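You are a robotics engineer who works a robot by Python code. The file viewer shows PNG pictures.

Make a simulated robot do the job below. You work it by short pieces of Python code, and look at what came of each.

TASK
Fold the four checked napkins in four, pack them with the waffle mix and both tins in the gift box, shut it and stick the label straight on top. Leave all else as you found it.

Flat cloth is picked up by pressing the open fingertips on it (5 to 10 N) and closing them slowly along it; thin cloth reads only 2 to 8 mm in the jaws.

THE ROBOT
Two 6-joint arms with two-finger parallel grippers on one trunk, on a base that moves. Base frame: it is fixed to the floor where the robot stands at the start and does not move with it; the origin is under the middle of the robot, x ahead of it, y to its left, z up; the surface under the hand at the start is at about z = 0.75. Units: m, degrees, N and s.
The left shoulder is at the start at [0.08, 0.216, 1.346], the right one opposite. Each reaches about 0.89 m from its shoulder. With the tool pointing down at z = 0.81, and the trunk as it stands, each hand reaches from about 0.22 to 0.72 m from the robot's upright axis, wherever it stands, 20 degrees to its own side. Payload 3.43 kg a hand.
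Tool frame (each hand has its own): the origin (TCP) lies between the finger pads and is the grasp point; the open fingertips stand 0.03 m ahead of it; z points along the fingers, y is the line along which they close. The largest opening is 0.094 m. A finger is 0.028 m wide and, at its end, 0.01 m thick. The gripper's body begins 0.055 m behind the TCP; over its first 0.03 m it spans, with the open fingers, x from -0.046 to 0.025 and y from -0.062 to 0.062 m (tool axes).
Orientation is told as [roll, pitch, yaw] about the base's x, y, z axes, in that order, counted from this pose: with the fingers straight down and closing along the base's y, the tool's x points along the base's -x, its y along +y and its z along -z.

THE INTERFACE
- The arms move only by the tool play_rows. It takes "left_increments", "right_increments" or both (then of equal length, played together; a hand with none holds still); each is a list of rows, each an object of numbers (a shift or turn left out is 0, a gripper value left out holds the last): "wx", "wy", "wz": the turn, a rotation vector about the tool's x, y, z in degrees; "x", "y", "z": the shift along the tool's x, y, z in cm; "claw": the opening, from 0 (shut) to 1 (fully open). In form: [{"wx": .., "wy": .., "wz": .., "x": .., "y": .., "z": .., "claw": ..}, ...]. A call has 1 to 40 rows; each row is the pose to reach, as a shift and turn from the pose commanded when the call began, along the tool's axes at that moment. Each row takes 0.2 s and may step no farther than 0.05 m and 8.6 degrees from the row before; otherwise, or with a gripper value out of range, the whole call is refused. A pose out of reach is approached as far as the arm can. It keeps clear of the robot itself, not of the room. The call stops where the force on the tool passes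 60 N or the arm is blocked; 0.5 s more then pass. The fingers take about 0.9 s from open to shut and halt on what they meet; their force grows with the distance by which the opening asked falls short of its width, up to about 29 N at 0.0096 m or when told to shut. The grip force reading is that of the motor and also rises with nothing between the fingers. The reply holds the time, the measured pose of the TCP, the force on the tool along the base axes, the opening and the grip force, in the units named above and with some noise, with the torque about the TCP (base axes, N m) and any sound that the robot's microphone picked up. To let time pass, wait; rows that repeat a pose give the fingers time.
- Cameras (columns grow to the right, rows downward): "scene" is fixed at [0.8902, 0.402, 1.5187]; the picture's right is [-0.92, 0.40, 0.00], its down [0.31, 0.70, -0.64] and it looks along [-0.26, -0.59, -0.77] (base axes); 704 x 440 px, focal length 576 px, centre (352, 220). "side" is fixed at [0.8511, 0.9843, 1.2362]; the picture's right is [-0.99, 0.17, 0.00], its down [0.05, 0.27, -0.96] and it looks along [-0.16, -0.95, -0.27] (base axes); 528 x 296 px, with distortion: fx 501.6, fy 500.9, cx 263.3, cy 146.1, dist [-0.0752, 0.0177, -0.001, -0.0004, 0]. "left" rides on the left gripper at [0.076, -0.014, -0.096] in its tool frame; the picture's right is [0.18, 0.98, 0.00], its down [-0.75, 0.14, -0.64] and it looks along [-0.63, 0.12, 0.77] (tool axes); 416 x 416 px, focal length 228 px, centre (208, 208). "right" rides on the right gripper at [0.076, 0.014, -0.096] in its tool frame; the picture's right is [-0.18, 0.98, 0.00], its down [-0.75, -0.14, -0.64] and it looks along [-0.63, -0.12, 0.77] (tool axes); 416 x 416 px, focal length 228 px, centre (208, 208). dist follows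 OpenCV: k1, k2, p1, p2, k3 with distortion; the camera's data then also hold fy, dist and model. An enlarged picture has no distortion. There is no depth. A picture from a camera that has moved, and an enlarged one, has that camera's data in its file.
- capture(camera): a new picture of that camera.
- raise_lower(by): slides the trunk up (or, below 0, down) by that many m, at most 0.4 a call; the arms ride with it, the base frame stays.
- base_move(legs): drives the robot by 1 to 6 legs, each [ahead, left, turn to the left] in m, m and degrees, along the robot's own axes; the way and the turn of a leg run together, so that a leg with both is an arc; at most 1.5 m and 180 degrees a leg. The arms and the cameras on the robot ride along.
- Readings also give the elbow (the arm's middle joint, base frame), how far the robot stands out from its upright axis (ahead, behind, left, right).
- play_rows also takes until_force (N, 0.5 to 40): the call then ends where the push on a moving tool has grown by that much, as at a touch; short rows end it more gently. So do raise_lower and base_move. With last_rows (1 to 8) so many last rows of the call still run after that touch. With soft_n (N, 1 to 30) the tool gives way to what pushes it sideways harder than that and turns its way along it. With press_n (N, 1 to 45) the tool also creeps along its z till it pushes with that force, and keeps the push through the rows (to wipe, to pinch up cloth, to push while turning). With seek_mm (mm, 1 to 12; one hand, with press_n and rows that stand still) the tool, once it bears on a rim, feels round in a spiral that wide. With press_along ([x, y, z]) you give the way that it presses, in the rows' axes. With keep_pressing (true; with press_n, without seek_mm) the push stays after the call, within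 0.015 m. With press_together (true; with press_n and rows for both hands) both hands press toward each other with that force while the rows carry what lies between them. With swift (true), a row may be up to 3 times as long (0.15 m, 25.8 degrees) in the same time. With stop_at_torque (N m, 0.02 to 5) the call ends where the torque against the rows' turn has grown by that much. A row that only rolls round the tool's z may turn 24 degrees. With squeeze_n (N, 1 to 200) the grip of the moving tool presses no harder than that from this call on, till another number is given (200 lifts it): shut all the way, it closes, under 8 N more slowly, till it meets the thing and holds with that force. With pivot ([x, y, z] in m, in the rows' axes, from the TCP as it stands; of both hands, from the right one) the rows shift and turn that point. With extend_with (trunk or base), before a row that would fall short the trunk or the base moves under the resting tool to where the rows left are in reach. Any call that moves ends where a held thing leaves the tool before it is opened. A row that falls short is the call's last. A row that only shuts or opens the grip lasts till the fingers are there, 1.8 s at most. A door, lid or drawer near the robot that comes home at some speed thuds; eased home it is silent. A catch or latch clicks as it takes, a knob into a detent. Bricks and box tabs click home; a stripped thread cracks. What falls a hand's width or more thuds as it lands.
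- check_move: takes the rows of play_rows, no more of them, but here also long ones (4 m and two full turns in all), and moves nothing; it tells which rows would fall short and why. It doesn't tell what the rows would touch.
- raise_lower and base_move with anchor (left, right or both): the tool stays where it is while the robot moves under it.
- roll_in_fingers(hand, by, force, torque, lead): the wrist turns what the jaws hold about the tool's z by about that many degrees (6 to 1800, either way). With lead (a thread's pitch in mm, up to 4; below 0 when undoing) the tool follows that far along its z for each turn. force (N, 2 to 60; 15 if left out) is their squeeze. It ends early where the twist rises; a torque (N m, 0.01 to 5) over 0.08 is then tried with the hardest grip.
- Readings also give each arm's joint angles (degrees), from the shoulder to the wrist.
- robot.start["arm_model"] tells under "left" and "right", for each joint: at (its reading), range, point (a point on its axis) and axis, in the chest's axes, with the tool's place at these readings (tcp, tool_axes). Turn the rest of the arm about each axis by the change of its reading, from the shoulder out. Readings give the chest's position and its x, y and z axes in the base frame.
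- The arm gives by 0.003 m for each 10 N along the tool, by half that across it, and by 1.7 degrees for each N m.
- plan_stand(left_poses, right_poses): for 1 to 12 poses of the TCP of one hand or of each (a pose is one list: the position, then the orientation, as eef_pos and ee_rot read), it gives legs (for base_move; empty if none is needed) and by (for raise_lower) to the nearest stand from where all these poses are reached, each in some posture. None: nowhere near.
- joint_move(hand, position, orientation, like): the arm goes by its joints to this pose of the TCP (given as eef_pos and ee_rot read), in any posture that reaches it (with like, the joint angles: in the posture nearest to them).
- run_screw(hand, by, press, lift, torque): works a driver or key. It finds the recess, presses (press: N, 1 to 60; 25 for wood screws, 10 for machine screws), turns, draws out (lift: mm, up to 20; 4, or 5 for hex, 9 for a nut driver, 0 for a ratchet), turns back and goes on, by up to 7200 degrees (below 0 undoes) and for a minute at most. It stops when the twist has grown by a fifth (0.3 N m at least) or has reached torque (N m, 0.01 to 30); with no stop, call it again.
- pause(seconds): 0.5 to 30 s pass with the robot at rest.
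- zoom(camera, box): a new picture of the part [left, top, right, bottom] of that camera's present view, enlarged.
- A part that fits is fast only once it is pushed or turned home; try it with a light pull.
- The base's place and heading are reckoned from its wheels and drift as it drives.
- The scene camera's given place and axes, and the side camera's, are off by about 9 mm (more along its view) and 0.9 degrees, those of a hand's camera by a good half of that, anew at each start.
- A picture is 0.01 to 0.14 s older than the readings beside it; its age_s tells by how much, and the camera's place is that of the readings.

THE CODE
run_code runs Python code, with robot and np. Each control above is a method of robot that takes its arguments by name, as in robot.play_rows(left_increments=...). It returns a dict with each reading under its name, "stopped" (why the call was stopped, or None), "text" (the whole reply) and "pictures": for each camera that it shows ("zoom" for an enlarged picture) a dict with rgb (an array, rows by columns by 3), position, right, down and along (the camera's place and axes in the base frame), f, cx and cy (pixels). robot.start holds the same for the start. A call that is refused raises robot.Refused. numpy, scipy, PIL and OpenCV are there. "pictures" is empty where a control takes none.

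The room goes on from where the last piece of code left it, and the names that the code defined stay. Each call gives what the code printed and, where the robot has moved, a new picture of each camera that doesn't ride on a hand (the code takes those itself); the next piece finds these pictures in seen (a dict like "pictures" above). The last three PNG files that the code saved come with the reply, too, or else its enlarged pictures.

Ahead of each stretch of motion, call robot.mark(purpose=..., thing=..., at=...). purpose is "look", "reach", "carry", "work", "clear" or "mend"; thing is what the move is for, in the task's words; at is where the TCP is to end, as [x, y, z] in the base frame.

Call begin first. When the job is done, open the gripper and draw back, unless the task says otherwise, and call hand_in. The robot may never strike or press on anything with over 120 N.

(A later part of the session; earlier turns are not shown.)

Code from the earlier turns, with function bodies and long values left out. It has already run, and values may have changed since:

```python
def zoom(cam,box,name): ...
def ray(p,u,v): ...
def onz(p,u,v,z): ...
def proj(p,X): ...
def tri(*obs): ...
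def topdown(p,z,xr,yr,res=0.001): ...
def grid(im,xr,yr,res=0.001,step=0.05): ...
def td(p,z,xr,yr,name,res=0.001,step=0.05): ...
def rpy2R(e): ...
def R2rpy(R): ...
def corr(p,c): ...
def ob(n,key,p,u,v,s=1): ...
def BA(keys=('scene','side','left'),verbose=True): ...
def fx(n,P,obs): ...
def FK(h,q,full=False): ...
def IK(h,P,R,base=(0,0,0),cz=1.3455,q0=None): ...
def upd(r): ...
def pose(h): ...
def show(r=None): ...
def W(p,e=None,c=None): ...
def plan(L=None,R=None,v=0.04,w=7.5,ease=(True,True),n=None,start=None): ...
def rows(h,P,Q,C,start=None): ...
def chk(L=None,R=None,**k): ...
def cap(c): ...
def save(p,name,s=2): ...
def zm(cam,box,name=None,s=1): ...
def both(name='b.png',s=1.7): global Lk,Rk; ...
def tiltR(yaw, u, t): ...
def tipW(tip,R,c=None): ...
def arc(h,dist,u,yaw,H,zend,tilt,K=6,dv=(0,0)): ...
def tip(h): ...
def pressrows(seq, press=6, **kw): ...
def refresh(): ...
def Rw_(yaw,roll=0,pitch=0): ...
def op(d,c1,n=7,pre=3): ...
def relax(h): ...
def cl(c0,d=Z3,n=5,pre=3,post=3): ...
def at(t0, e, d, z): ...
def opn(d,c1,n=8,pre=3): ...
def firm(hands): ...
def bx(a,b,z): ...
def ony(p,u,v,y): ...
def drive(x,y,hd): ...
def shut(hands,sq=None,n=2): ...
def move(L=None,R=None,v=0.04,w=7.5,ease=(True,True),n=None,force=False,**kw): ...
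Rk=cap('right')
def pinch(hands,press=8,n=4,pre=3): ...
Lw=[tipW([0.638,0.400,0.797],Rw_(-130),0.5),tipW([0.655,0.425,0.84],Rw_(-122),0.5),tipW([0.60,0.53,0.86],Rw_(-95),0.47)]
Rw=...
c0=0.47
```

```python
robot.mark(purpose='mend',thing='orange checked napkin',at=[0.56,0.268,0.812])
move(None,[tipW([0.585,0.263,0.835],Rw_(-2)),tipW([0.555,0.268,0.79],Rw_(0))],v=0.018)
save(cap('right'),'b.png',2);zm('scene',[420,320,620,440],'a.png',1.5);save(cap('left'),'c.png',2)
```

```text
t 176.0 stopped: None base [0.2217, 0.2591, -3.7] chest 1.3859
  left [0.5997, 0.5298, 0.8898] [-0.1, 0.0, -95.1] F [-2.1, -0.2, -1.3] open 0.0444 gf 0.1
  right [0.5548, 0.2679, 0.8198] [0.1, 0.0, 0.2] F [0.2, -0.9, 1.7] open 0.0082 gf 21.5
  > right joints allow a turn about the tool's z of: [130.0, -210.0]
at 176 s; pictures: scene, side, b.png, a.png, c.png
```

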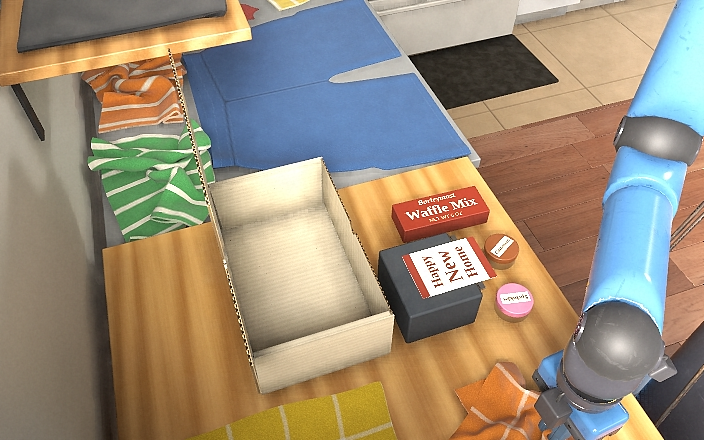

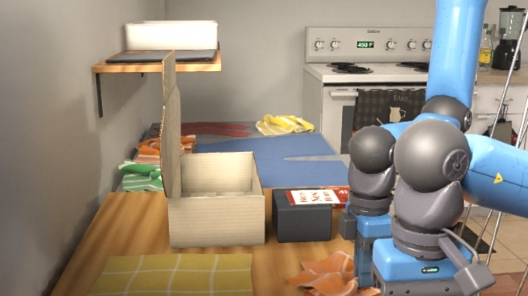

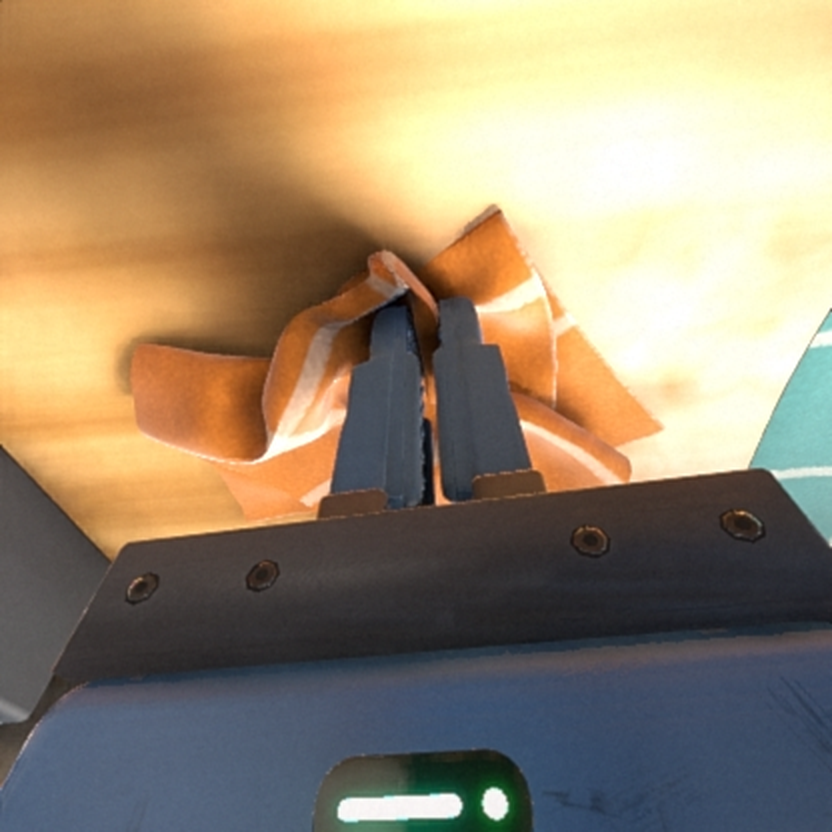

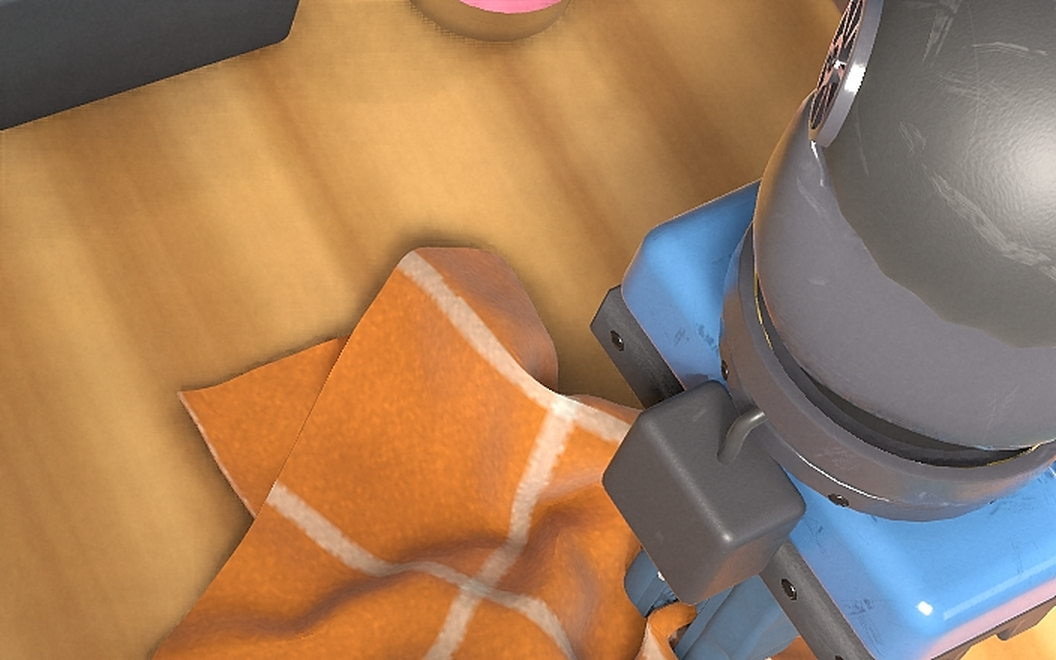

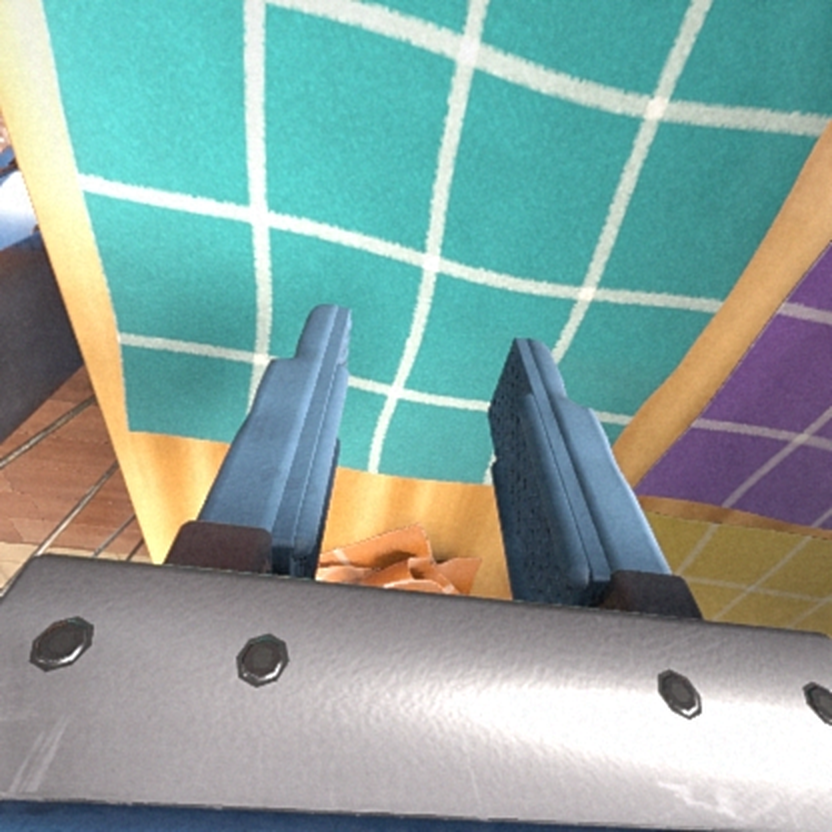

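```python
Rk=cap('right');Lk=cap('left');Sk=cap('scene')
print(onz(Sk,420+180/1.5*220/704*(1),320+392/1.5*120/440,0.782))
zs=zm('scene',[420,320,620,440]);cR=onz(zs,180/1.5,392/1.5,0.782);cL=onz(Rk,662/2,430/2,0.782);print(cR,cL,onz(Lk,422/2,523/2,0.782))
robot.mark(purpose='mend',thing='orange checked napkin',at=[0.61,0.19,0.87])
Rw=[tipW([0.555,0.268,0.80],Rw_(0),0.25),tipW([0.56,0.26,0.85],Rw_(-5),0.34),tipW([0.605,0.185,0.85],Rw_(-30),0.34)]
Lw=[tipW([0.60,0.525,0.86],Rw_(-93),0.45),tipW([0.60,0.48,0.86],Rw_(-75),0.4),tipW([0.605,0.39,0.85],Rw_(-40),0.34)]
move(Lw,Rw,v=[0.006,0.03,0.04],squeeze_n=200)
both()
xr=(0.48,0.72);yr=(0.12,0.44)
a=td(Lk,0.782,xr,yr,'c.png',0.00045,0.02);b=td(Rk,0.782,xr,yr,'c.png',0.00045,0.02)
save(np.hstack([a,b]),'c.png',1)
```

```text
[0.6344 0.1701 0.782 ]
[0.6371 0.1658 0.782 ] [0.6144 0.3498 0.782 ] [0.6171 0.3553 0.782 ]
t 179.0 stopped: None base [0.2217, 0.2591, -3.7] chest 1.3859
  left [0.6052, 0.3902, 0.8806] [-0.1, 0.1, -40.0] F [-0.7, -0.2, -2.1] open 0.0334 gf 0.1
  right [0.6042, 0.1839, 0.8797] [0.3, 0.0, -29.8] F [-0.1, 0.0, 0.4] open 0.0322 gf 0.0
  > left joints allow a turn about the tool's z of: [140.0, -190.0]
  > right joints allow a turn about the tool's z of: [110.0, -220.0]
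at 179 s; pictures: scene, side, b.png, c.png
```

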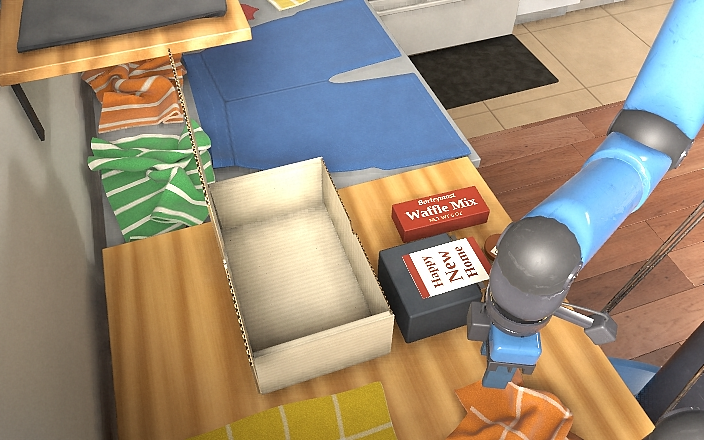

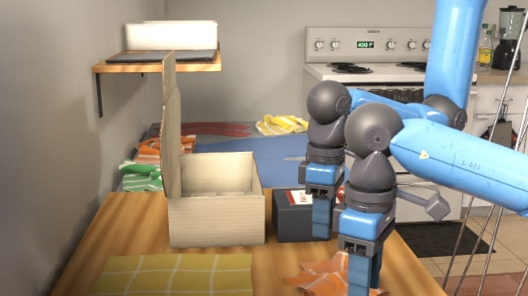

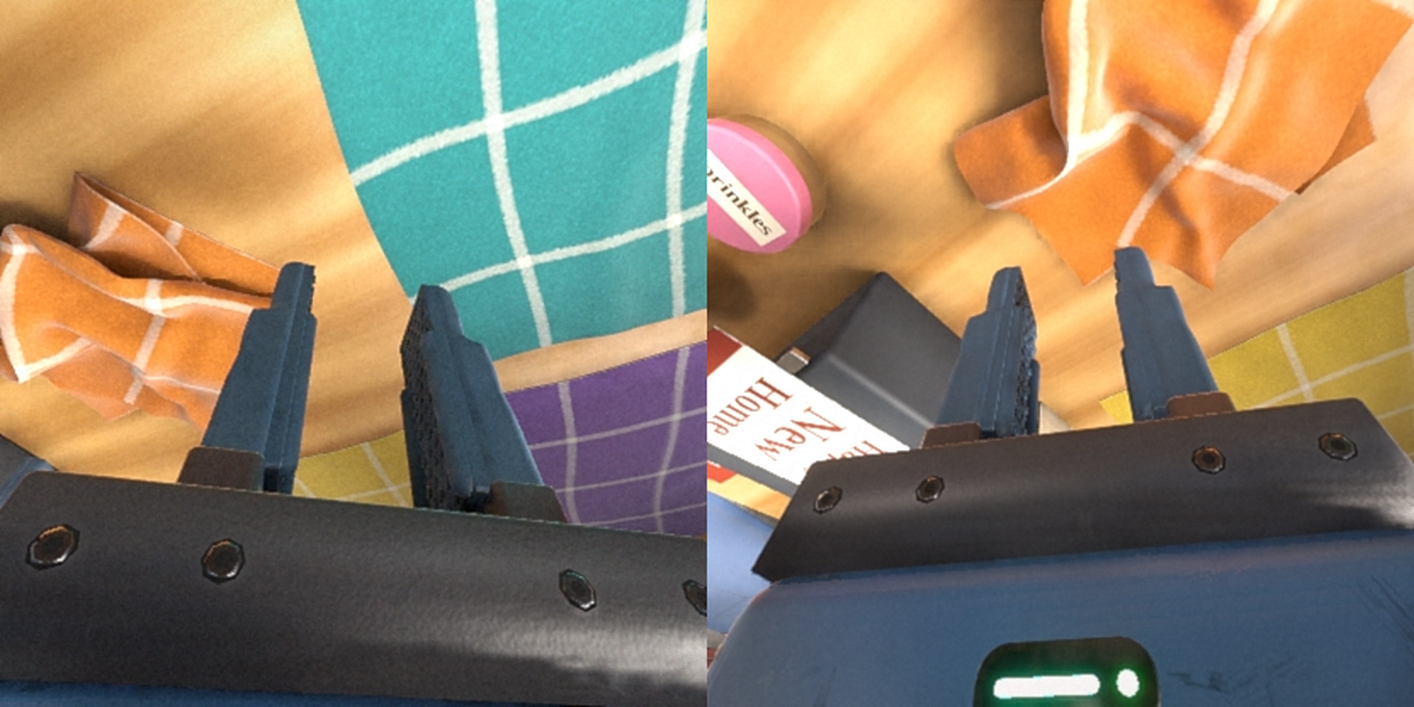

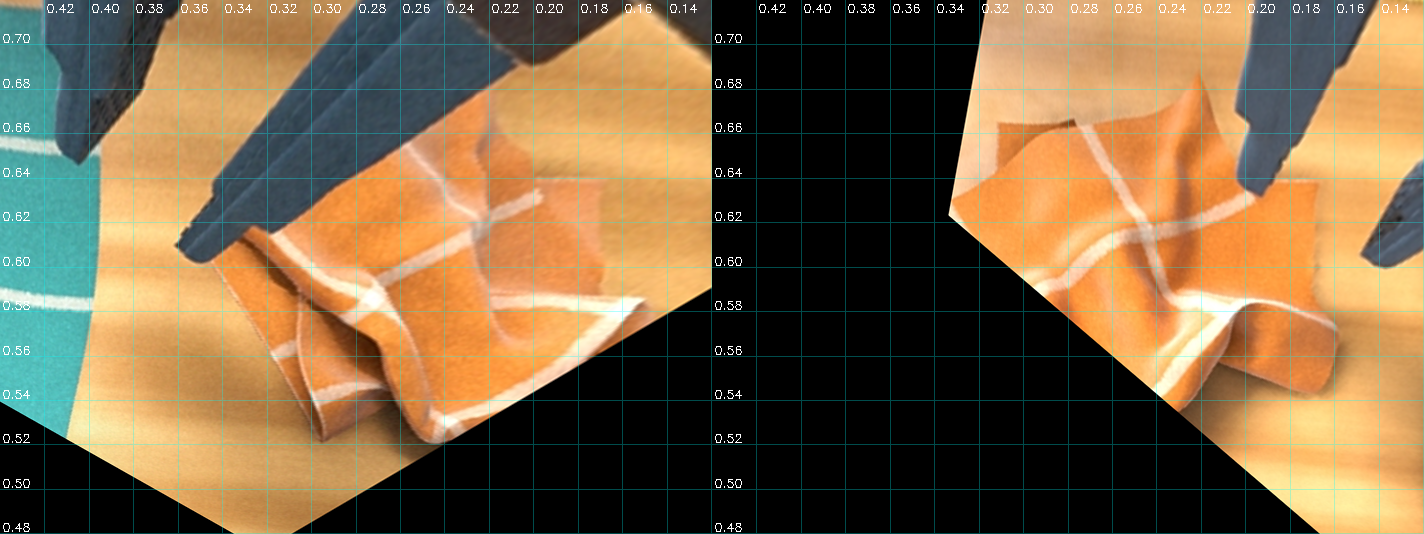

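```python
zr=zm('right',[140,80,320,200]);zl=zm('left',[30,90,230,270]);save(np.hstack([zl['rgb'],zr['rgb']]),'b.png',1.8)
zs=zm('scene',[430,360,550,440],'a.png',1.6)
td(zs,0.782,(0.53,0.70),(0.13,0.26),'c.png',0.00025,0.01);
```

```text
at 179 s; pictures: b.png, a.png, c.png
```

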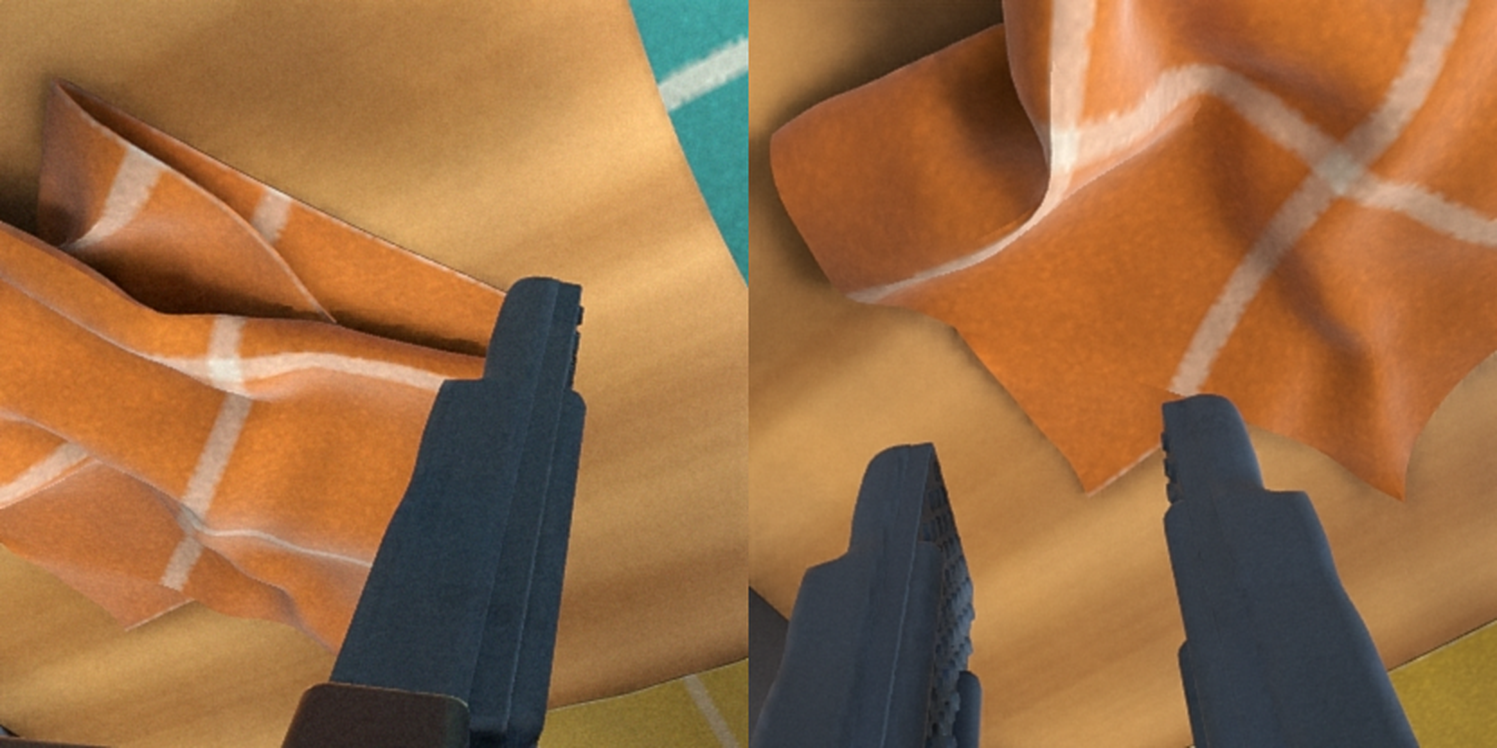

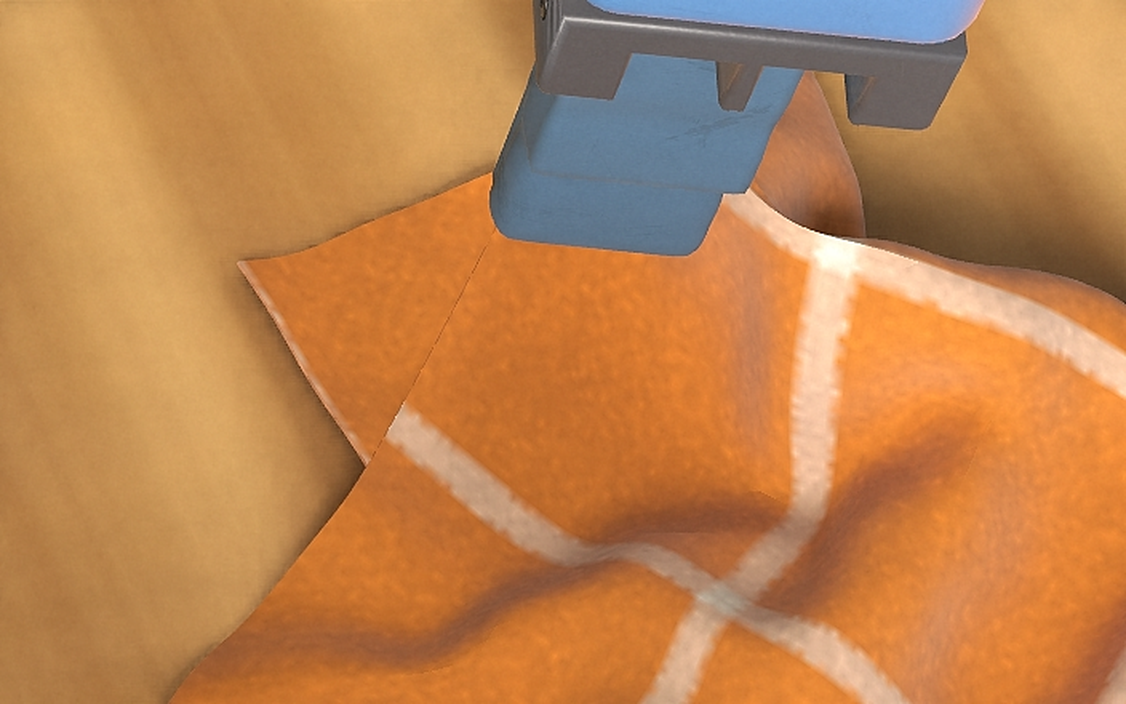

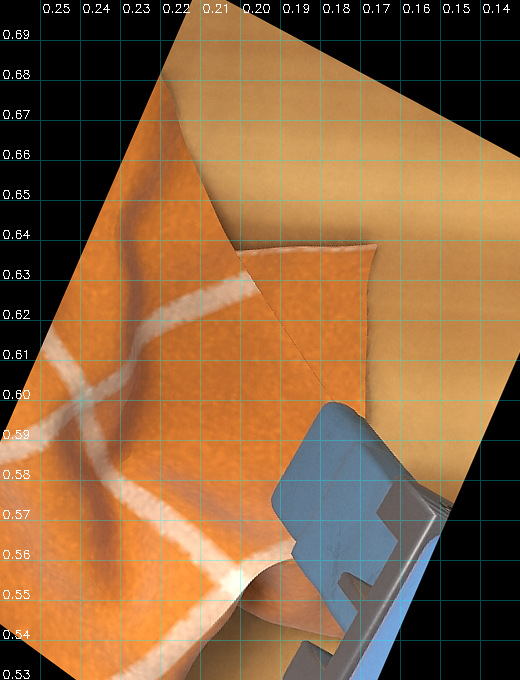

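```python
c0=0.28
move([tipW([0.613,0.340,0.825],Rw_(-99),c0)],[tipW([0.6255,0.1745,0.815],Rw_(-57),c0)])
zr=zm('right',[130,70,300,240]);zl=zm('left',[130,70,300,240]);save(np.hstack([zl['rgb'],zr['rgb']]),'b.png',1.8)
a=td(zl,0.782,(0.56,0.68),(0.29,0.39),'c.png',0.00017,0.01);b=td(zr,0.782,(0.56,0.68),(0.13,0.23),'c.png',0.00017,0.01)
save(np.hstack([a,b]),'c.png',1)
```

```text
t 181.5 stopped: None base [0.2217, 0.2591, -3.7] chest 1.3859
  left [0.6131, 0.34, 0.8552] [0.3, -0.1, -99.3] F [-1.8, -2.3, -1.4] open 0.0274 gf 0.0
  right [0.6262, 0.1754, 0.8452] [-0.2, -0.4, -57.4] F [0.0, 0.5, 0.8] open 0.0262 gf 0.0
  > left joints allow a turn about the tool's z of: [90.0, -240.0]
  > right joints allow a turn about the tool's z of: [90.0, -250.0]
at 181 s; pictures: scene, side, b.png, c.png
```

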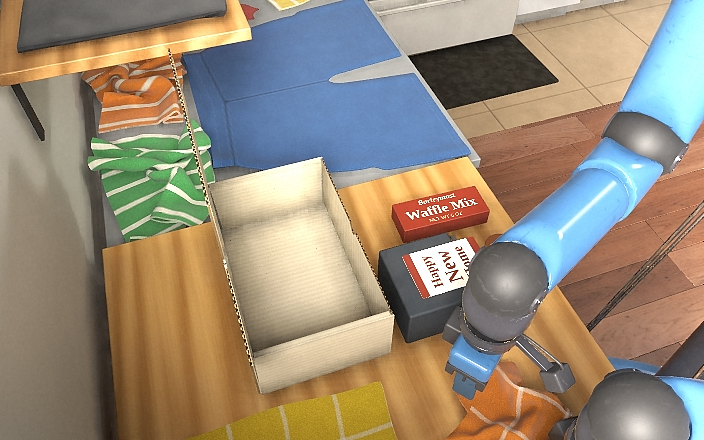

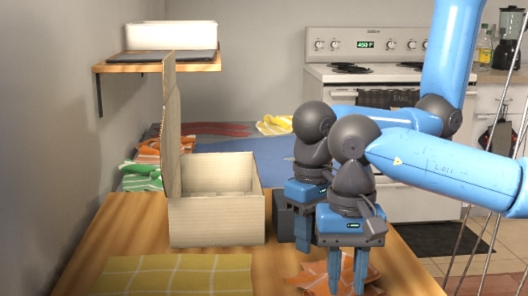

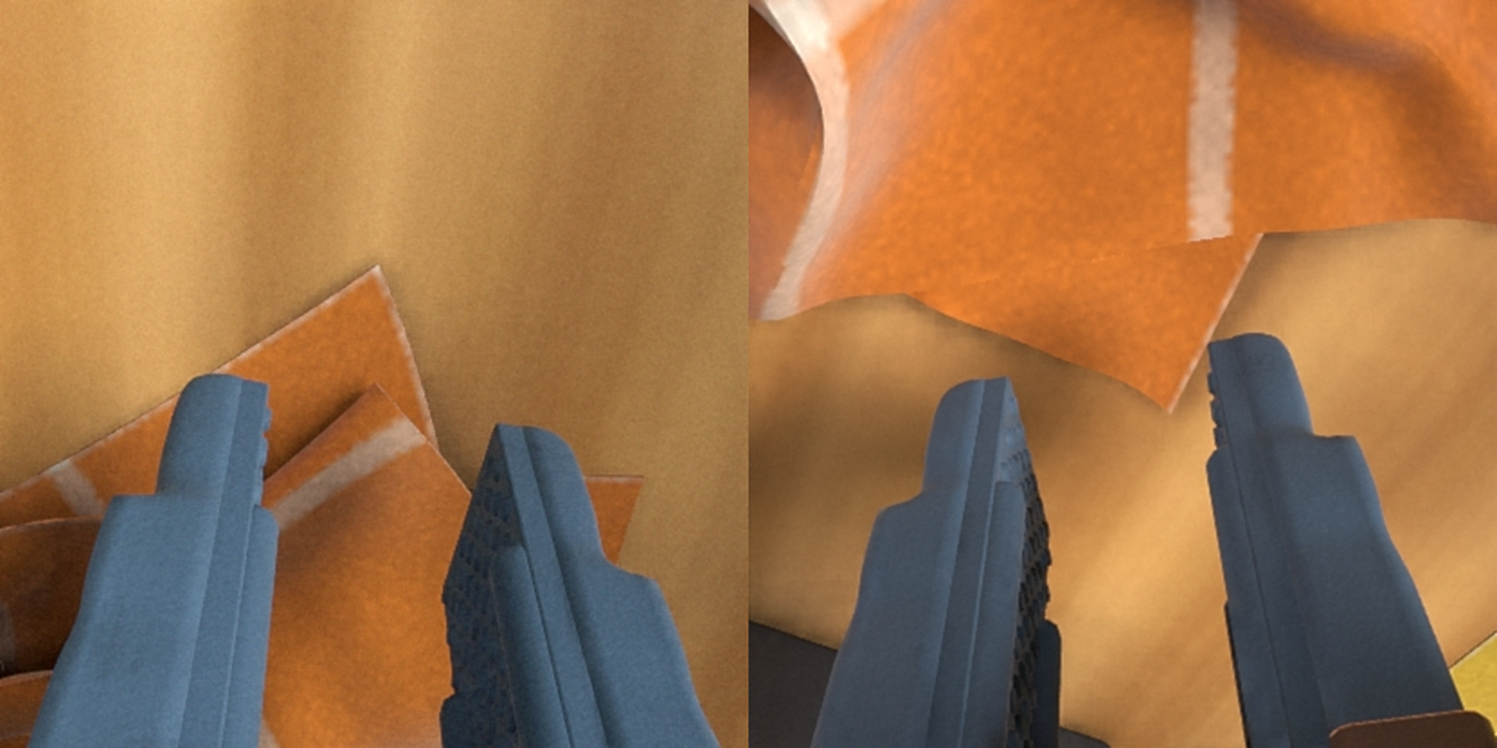

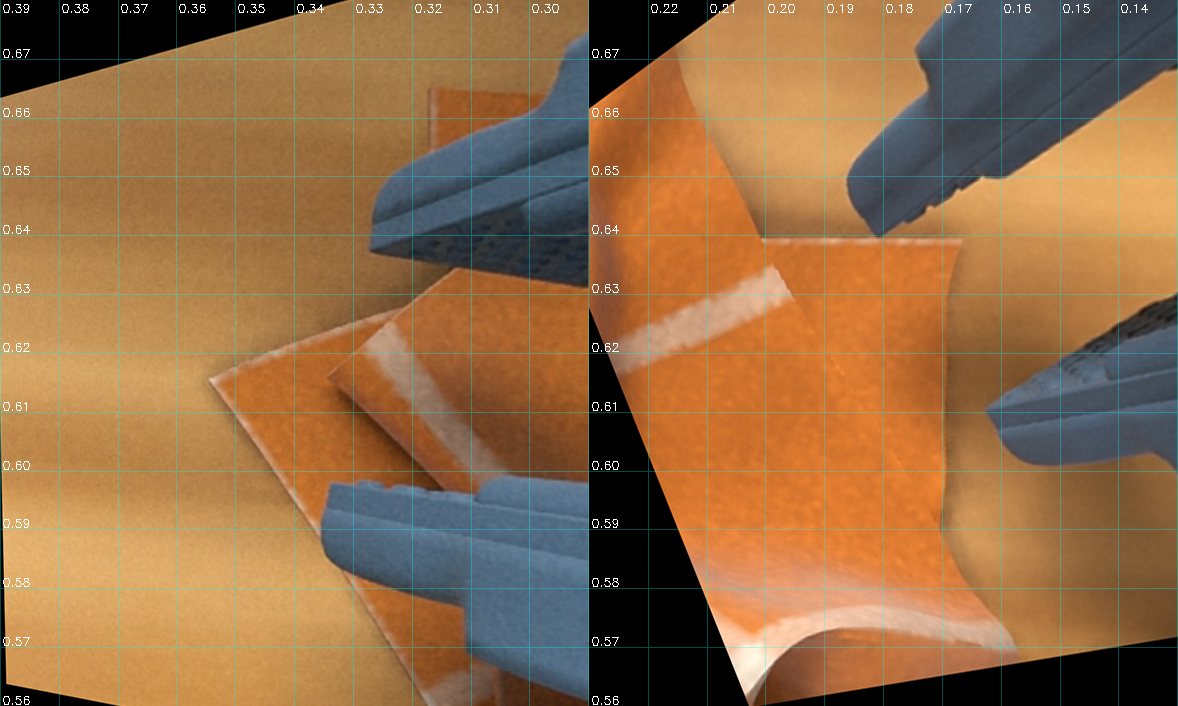

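```python
move([tipW([0.592,0.340,0.81],Rw_(-60),0.36),tipW([0.5906,0.3377,0.785],Rw_(-56),0.36)],[tipW([0.6257,0.1742,0.805],Rw_(-57),c0),tipW([0.6257,0.174,0.785],Rw_(-57),c0)],v=[0.03,0.015],quiet=True)
pinch(['left','right'],press=8,n=3)
zr=zm('right',[130,70,300,240]);zl=zm('left',[130,70,300,240]);save(np.hstack([zl['rgb'],zr['rgb']]),'b.png',1.8)
```

```text
t 192.3 stopped: None base [0.2217, 0.2591, -3.7] chest 1.3859
  left [0.5905, 0.3371, 0.8115] [0.2, -0.2, -55.6] F [-0.2, 1.8, 7.7] open 0.0 gf 22.1
  right [0.6255, 0.1745, 0.8111] [0.4, 0.2, -56.7] F [-1.3, 0.2, 6.8] open 0.0 gf 1.9
  > left joints allow a turn about the tool's z of: [140.0, -200.0]
  > right joints allow a turn about the tool's z of: [90.0, -250.0]
firm [('left', 0.0, 22.5), ('right', 0.0, 2.0)]
at 193 s; pictures: scene, side, b.png
```

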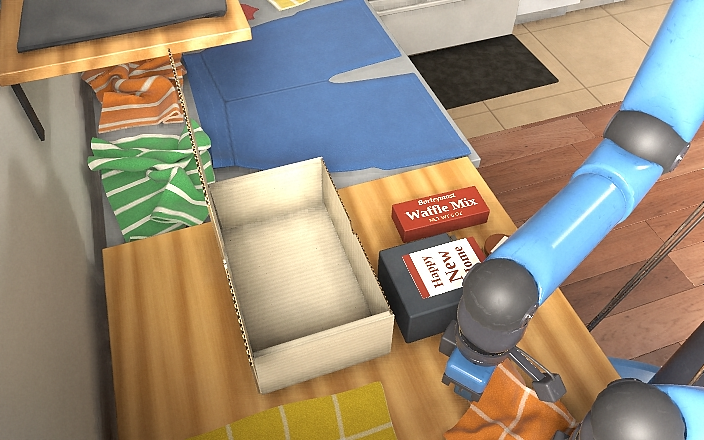

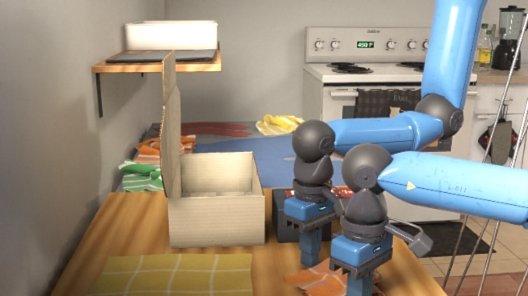

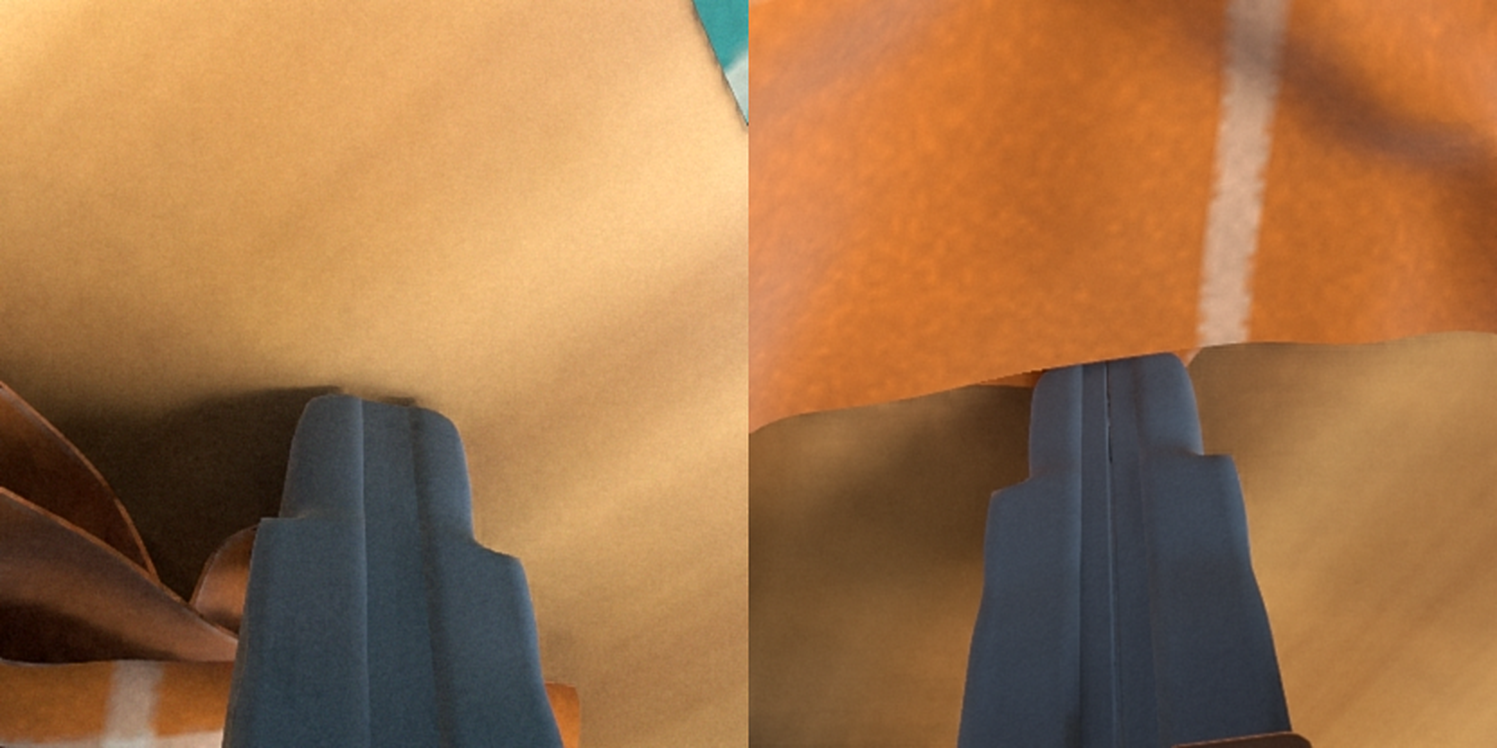

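```python
show()
S=cap('scene'); save(S,'s.png',1.6)
both()
Z=zm('scene',[200,150,480,330],'z.png',1.5)
```

```text
t 192.8 stopped: None base [0.2217, 0.2591, -3.7] chest 1.3859
  left [np.float64(0.5906109204379829), np.float64(0.3370979563300121), np.float64(0.8092494461575381)] [0.2, -0.2, -55.6] F [-0.1, 1.7, 7.5] open 0.0 gf 22.5
  right [np.float64(0.6255088217498481), np.float64(0.17451519668907323), np.float64(0.8088488113749733)] [0.4, 0.2, -56.7] F [-1.3, 0.1, 7.5] open 0.0 gf 2.0
  > right joints allow a turn about the tool's z of: [90.0, -250.0]
at 193 s; pictures: s.png, b.png, z.png
```

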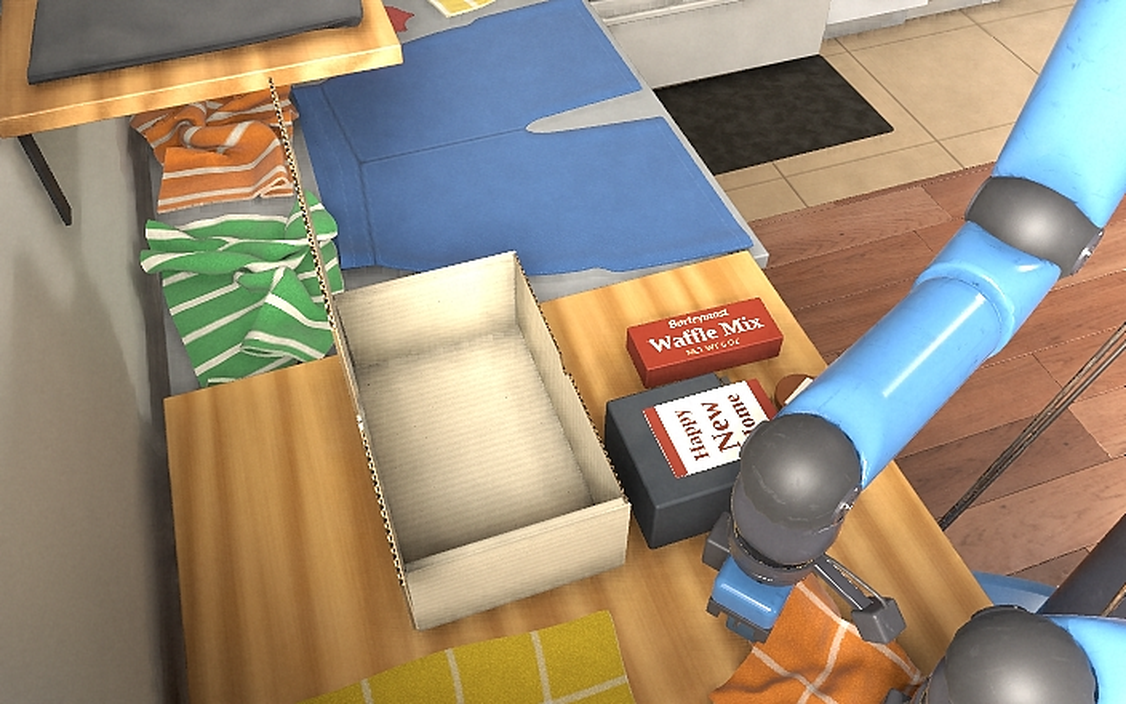

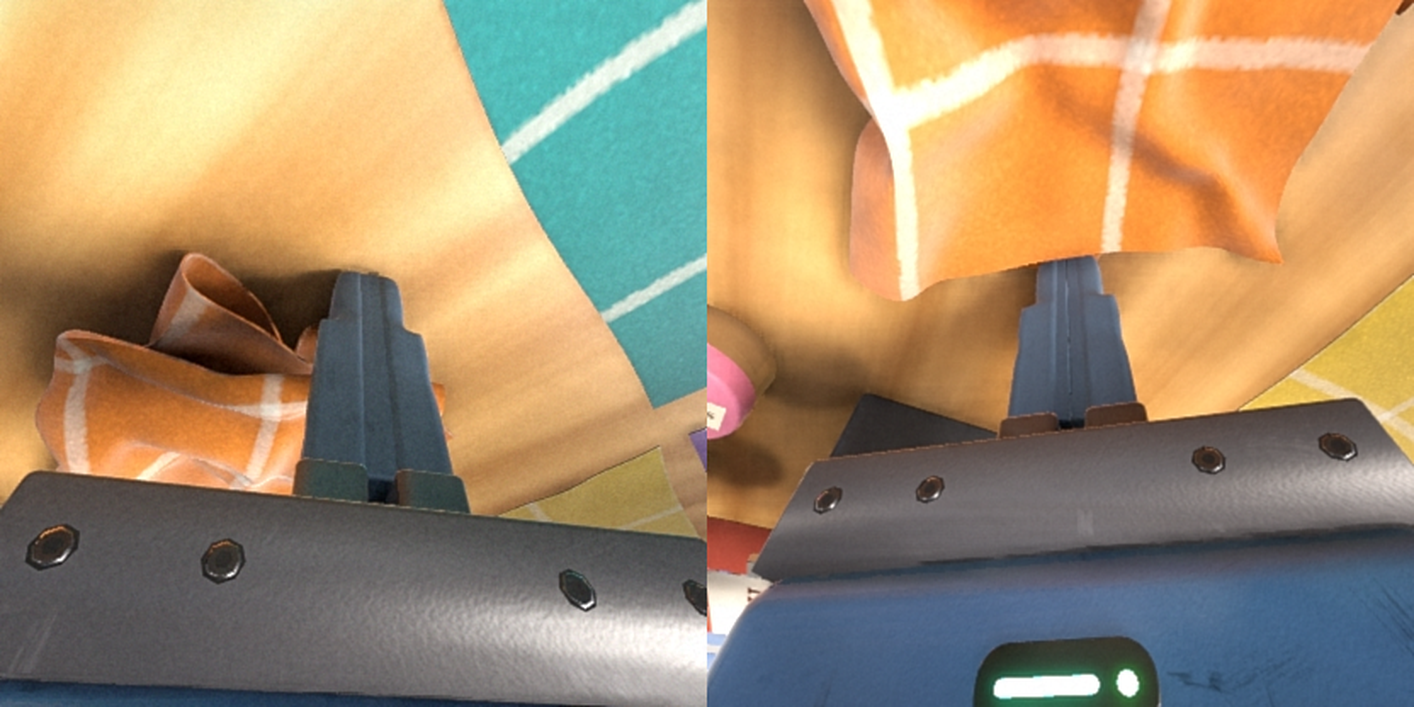

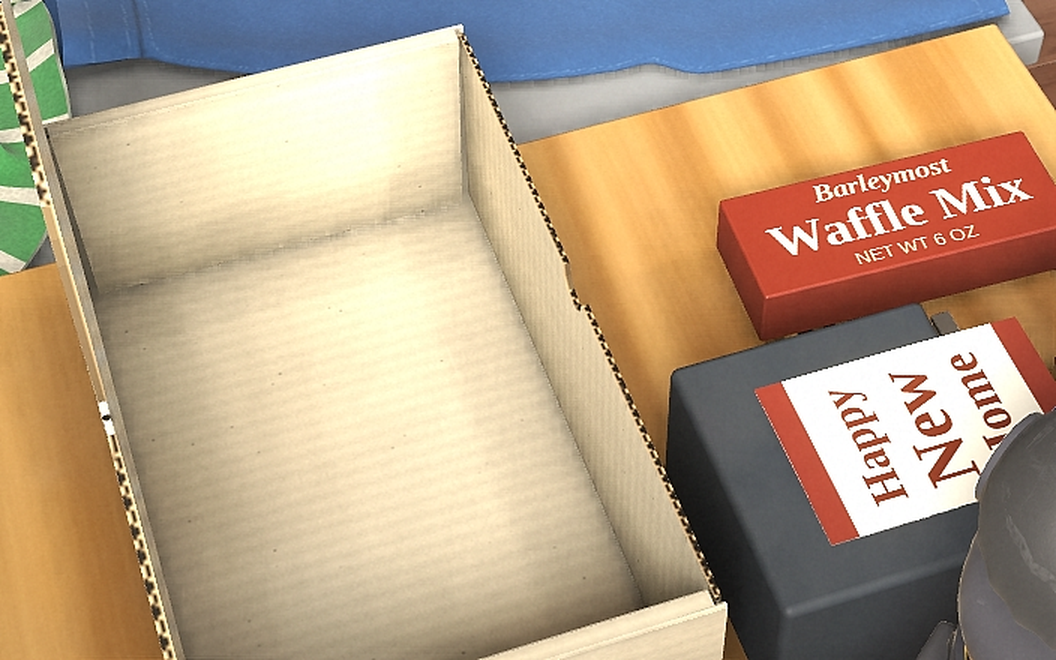

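```python
D=cap('side'); 
Z=zm('side',[130,120,400,270],'z.png',1.6)
```

```text
at 193 s; pictures: z.png
```

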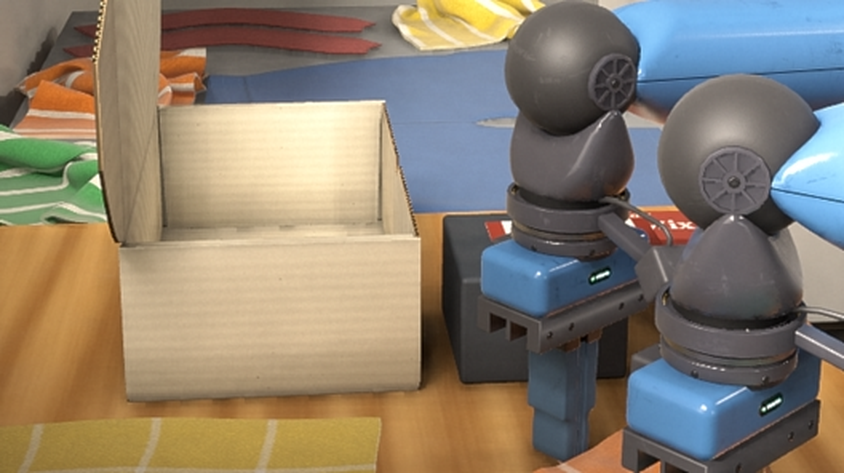

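```python
pl,Ql=pose('left');pr,Qr=pose('right')
robot.mark(purpose='mend',thing='orange napkin',at=[float(pl[0]),float(pl[1]),0.87])
move(L=[W([pl[0],pl[1],0.865])],R=[W([pr[0],pr[1],0.865])],v=0.025)
both()
Z=zm('side',[260,190,440,296],'z.png',1.6)
```

```text
t 193.8 stopped: stopped in row 3 (left hand): the held thing left the tool; the commanded pose is now the measured one base [0.2217, 0.2591, -3.7] chest 1.3858
  left [0.5908, 0.3381, 0.8529] [0.1, 0.1, -55.6] F [-2.4, -0.7, -1.1] open 0.0 gf 22.5
  right [0.6254, 0.1736, 0.8527] [0.2, 0.2, -56.7] F [-0.9, -0.1, 0.3] open 0.0 gf 0.0
  > left joints allow a turn about the tool's z of: [140.0, -200.0]
  > right joints allow a turn about the tool's z of: [90.0, -250.0]
  > stopped in row 3 (left hand): the held thing left the tool; the commanded pose is now the measured one
at 194 s; pictures: scene, side, b.png, z.png
```

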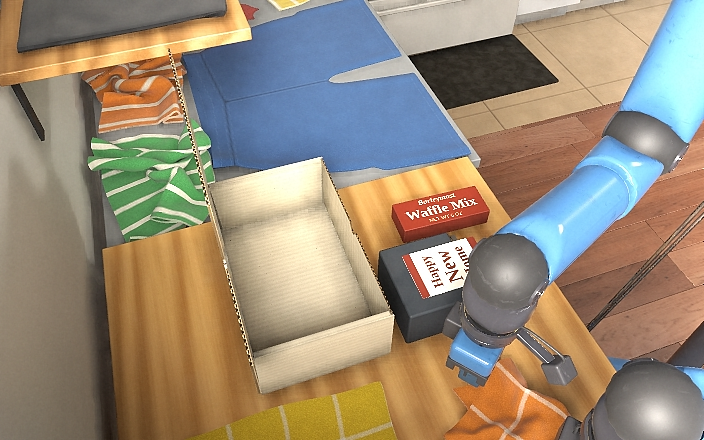

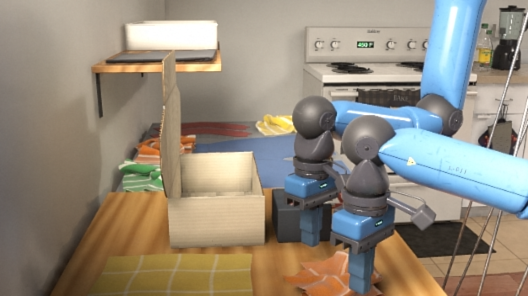

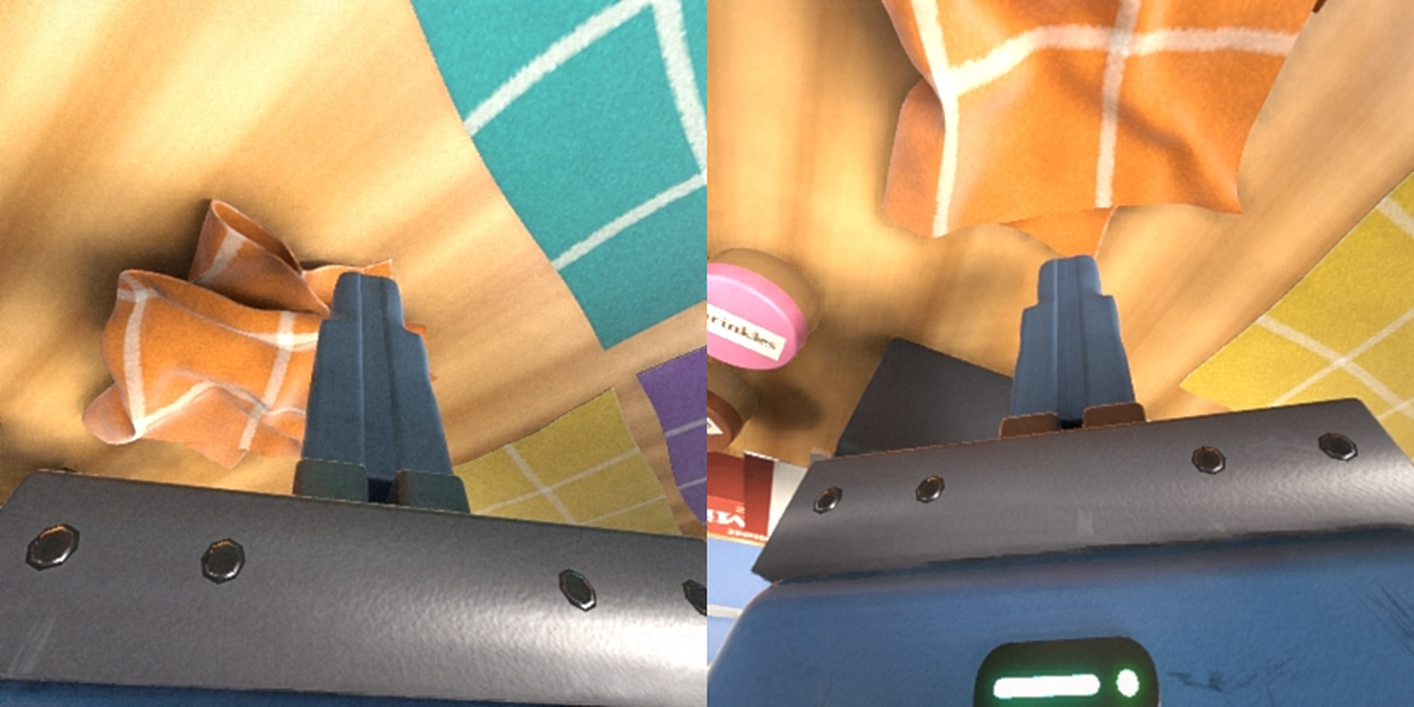

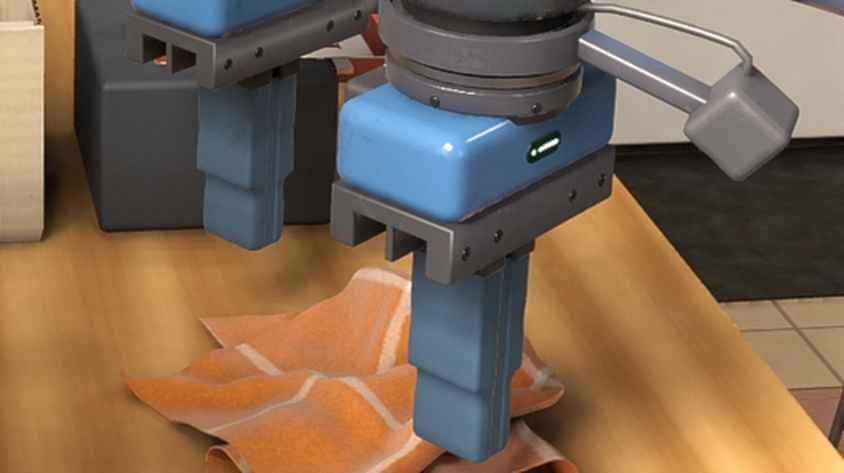

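```python
A=zm('left',[30,90,290,300],'a.png',1.6)
B=zm('right',[90,0,370,200],'b.png',1.5)
print(A['rgb'].shape,B['rgb'].shape,Z['rgb'].shape)
C=zm('scene',[420,340,600,440],'c.png',1.4);print(C['rgb'].shape)
```

```text
(416, 416, 3) (416, 416, 3) (296, 528, 3)
(440, 704, 3)
at 194 s; pictures: a.png, b.png, c.png
```

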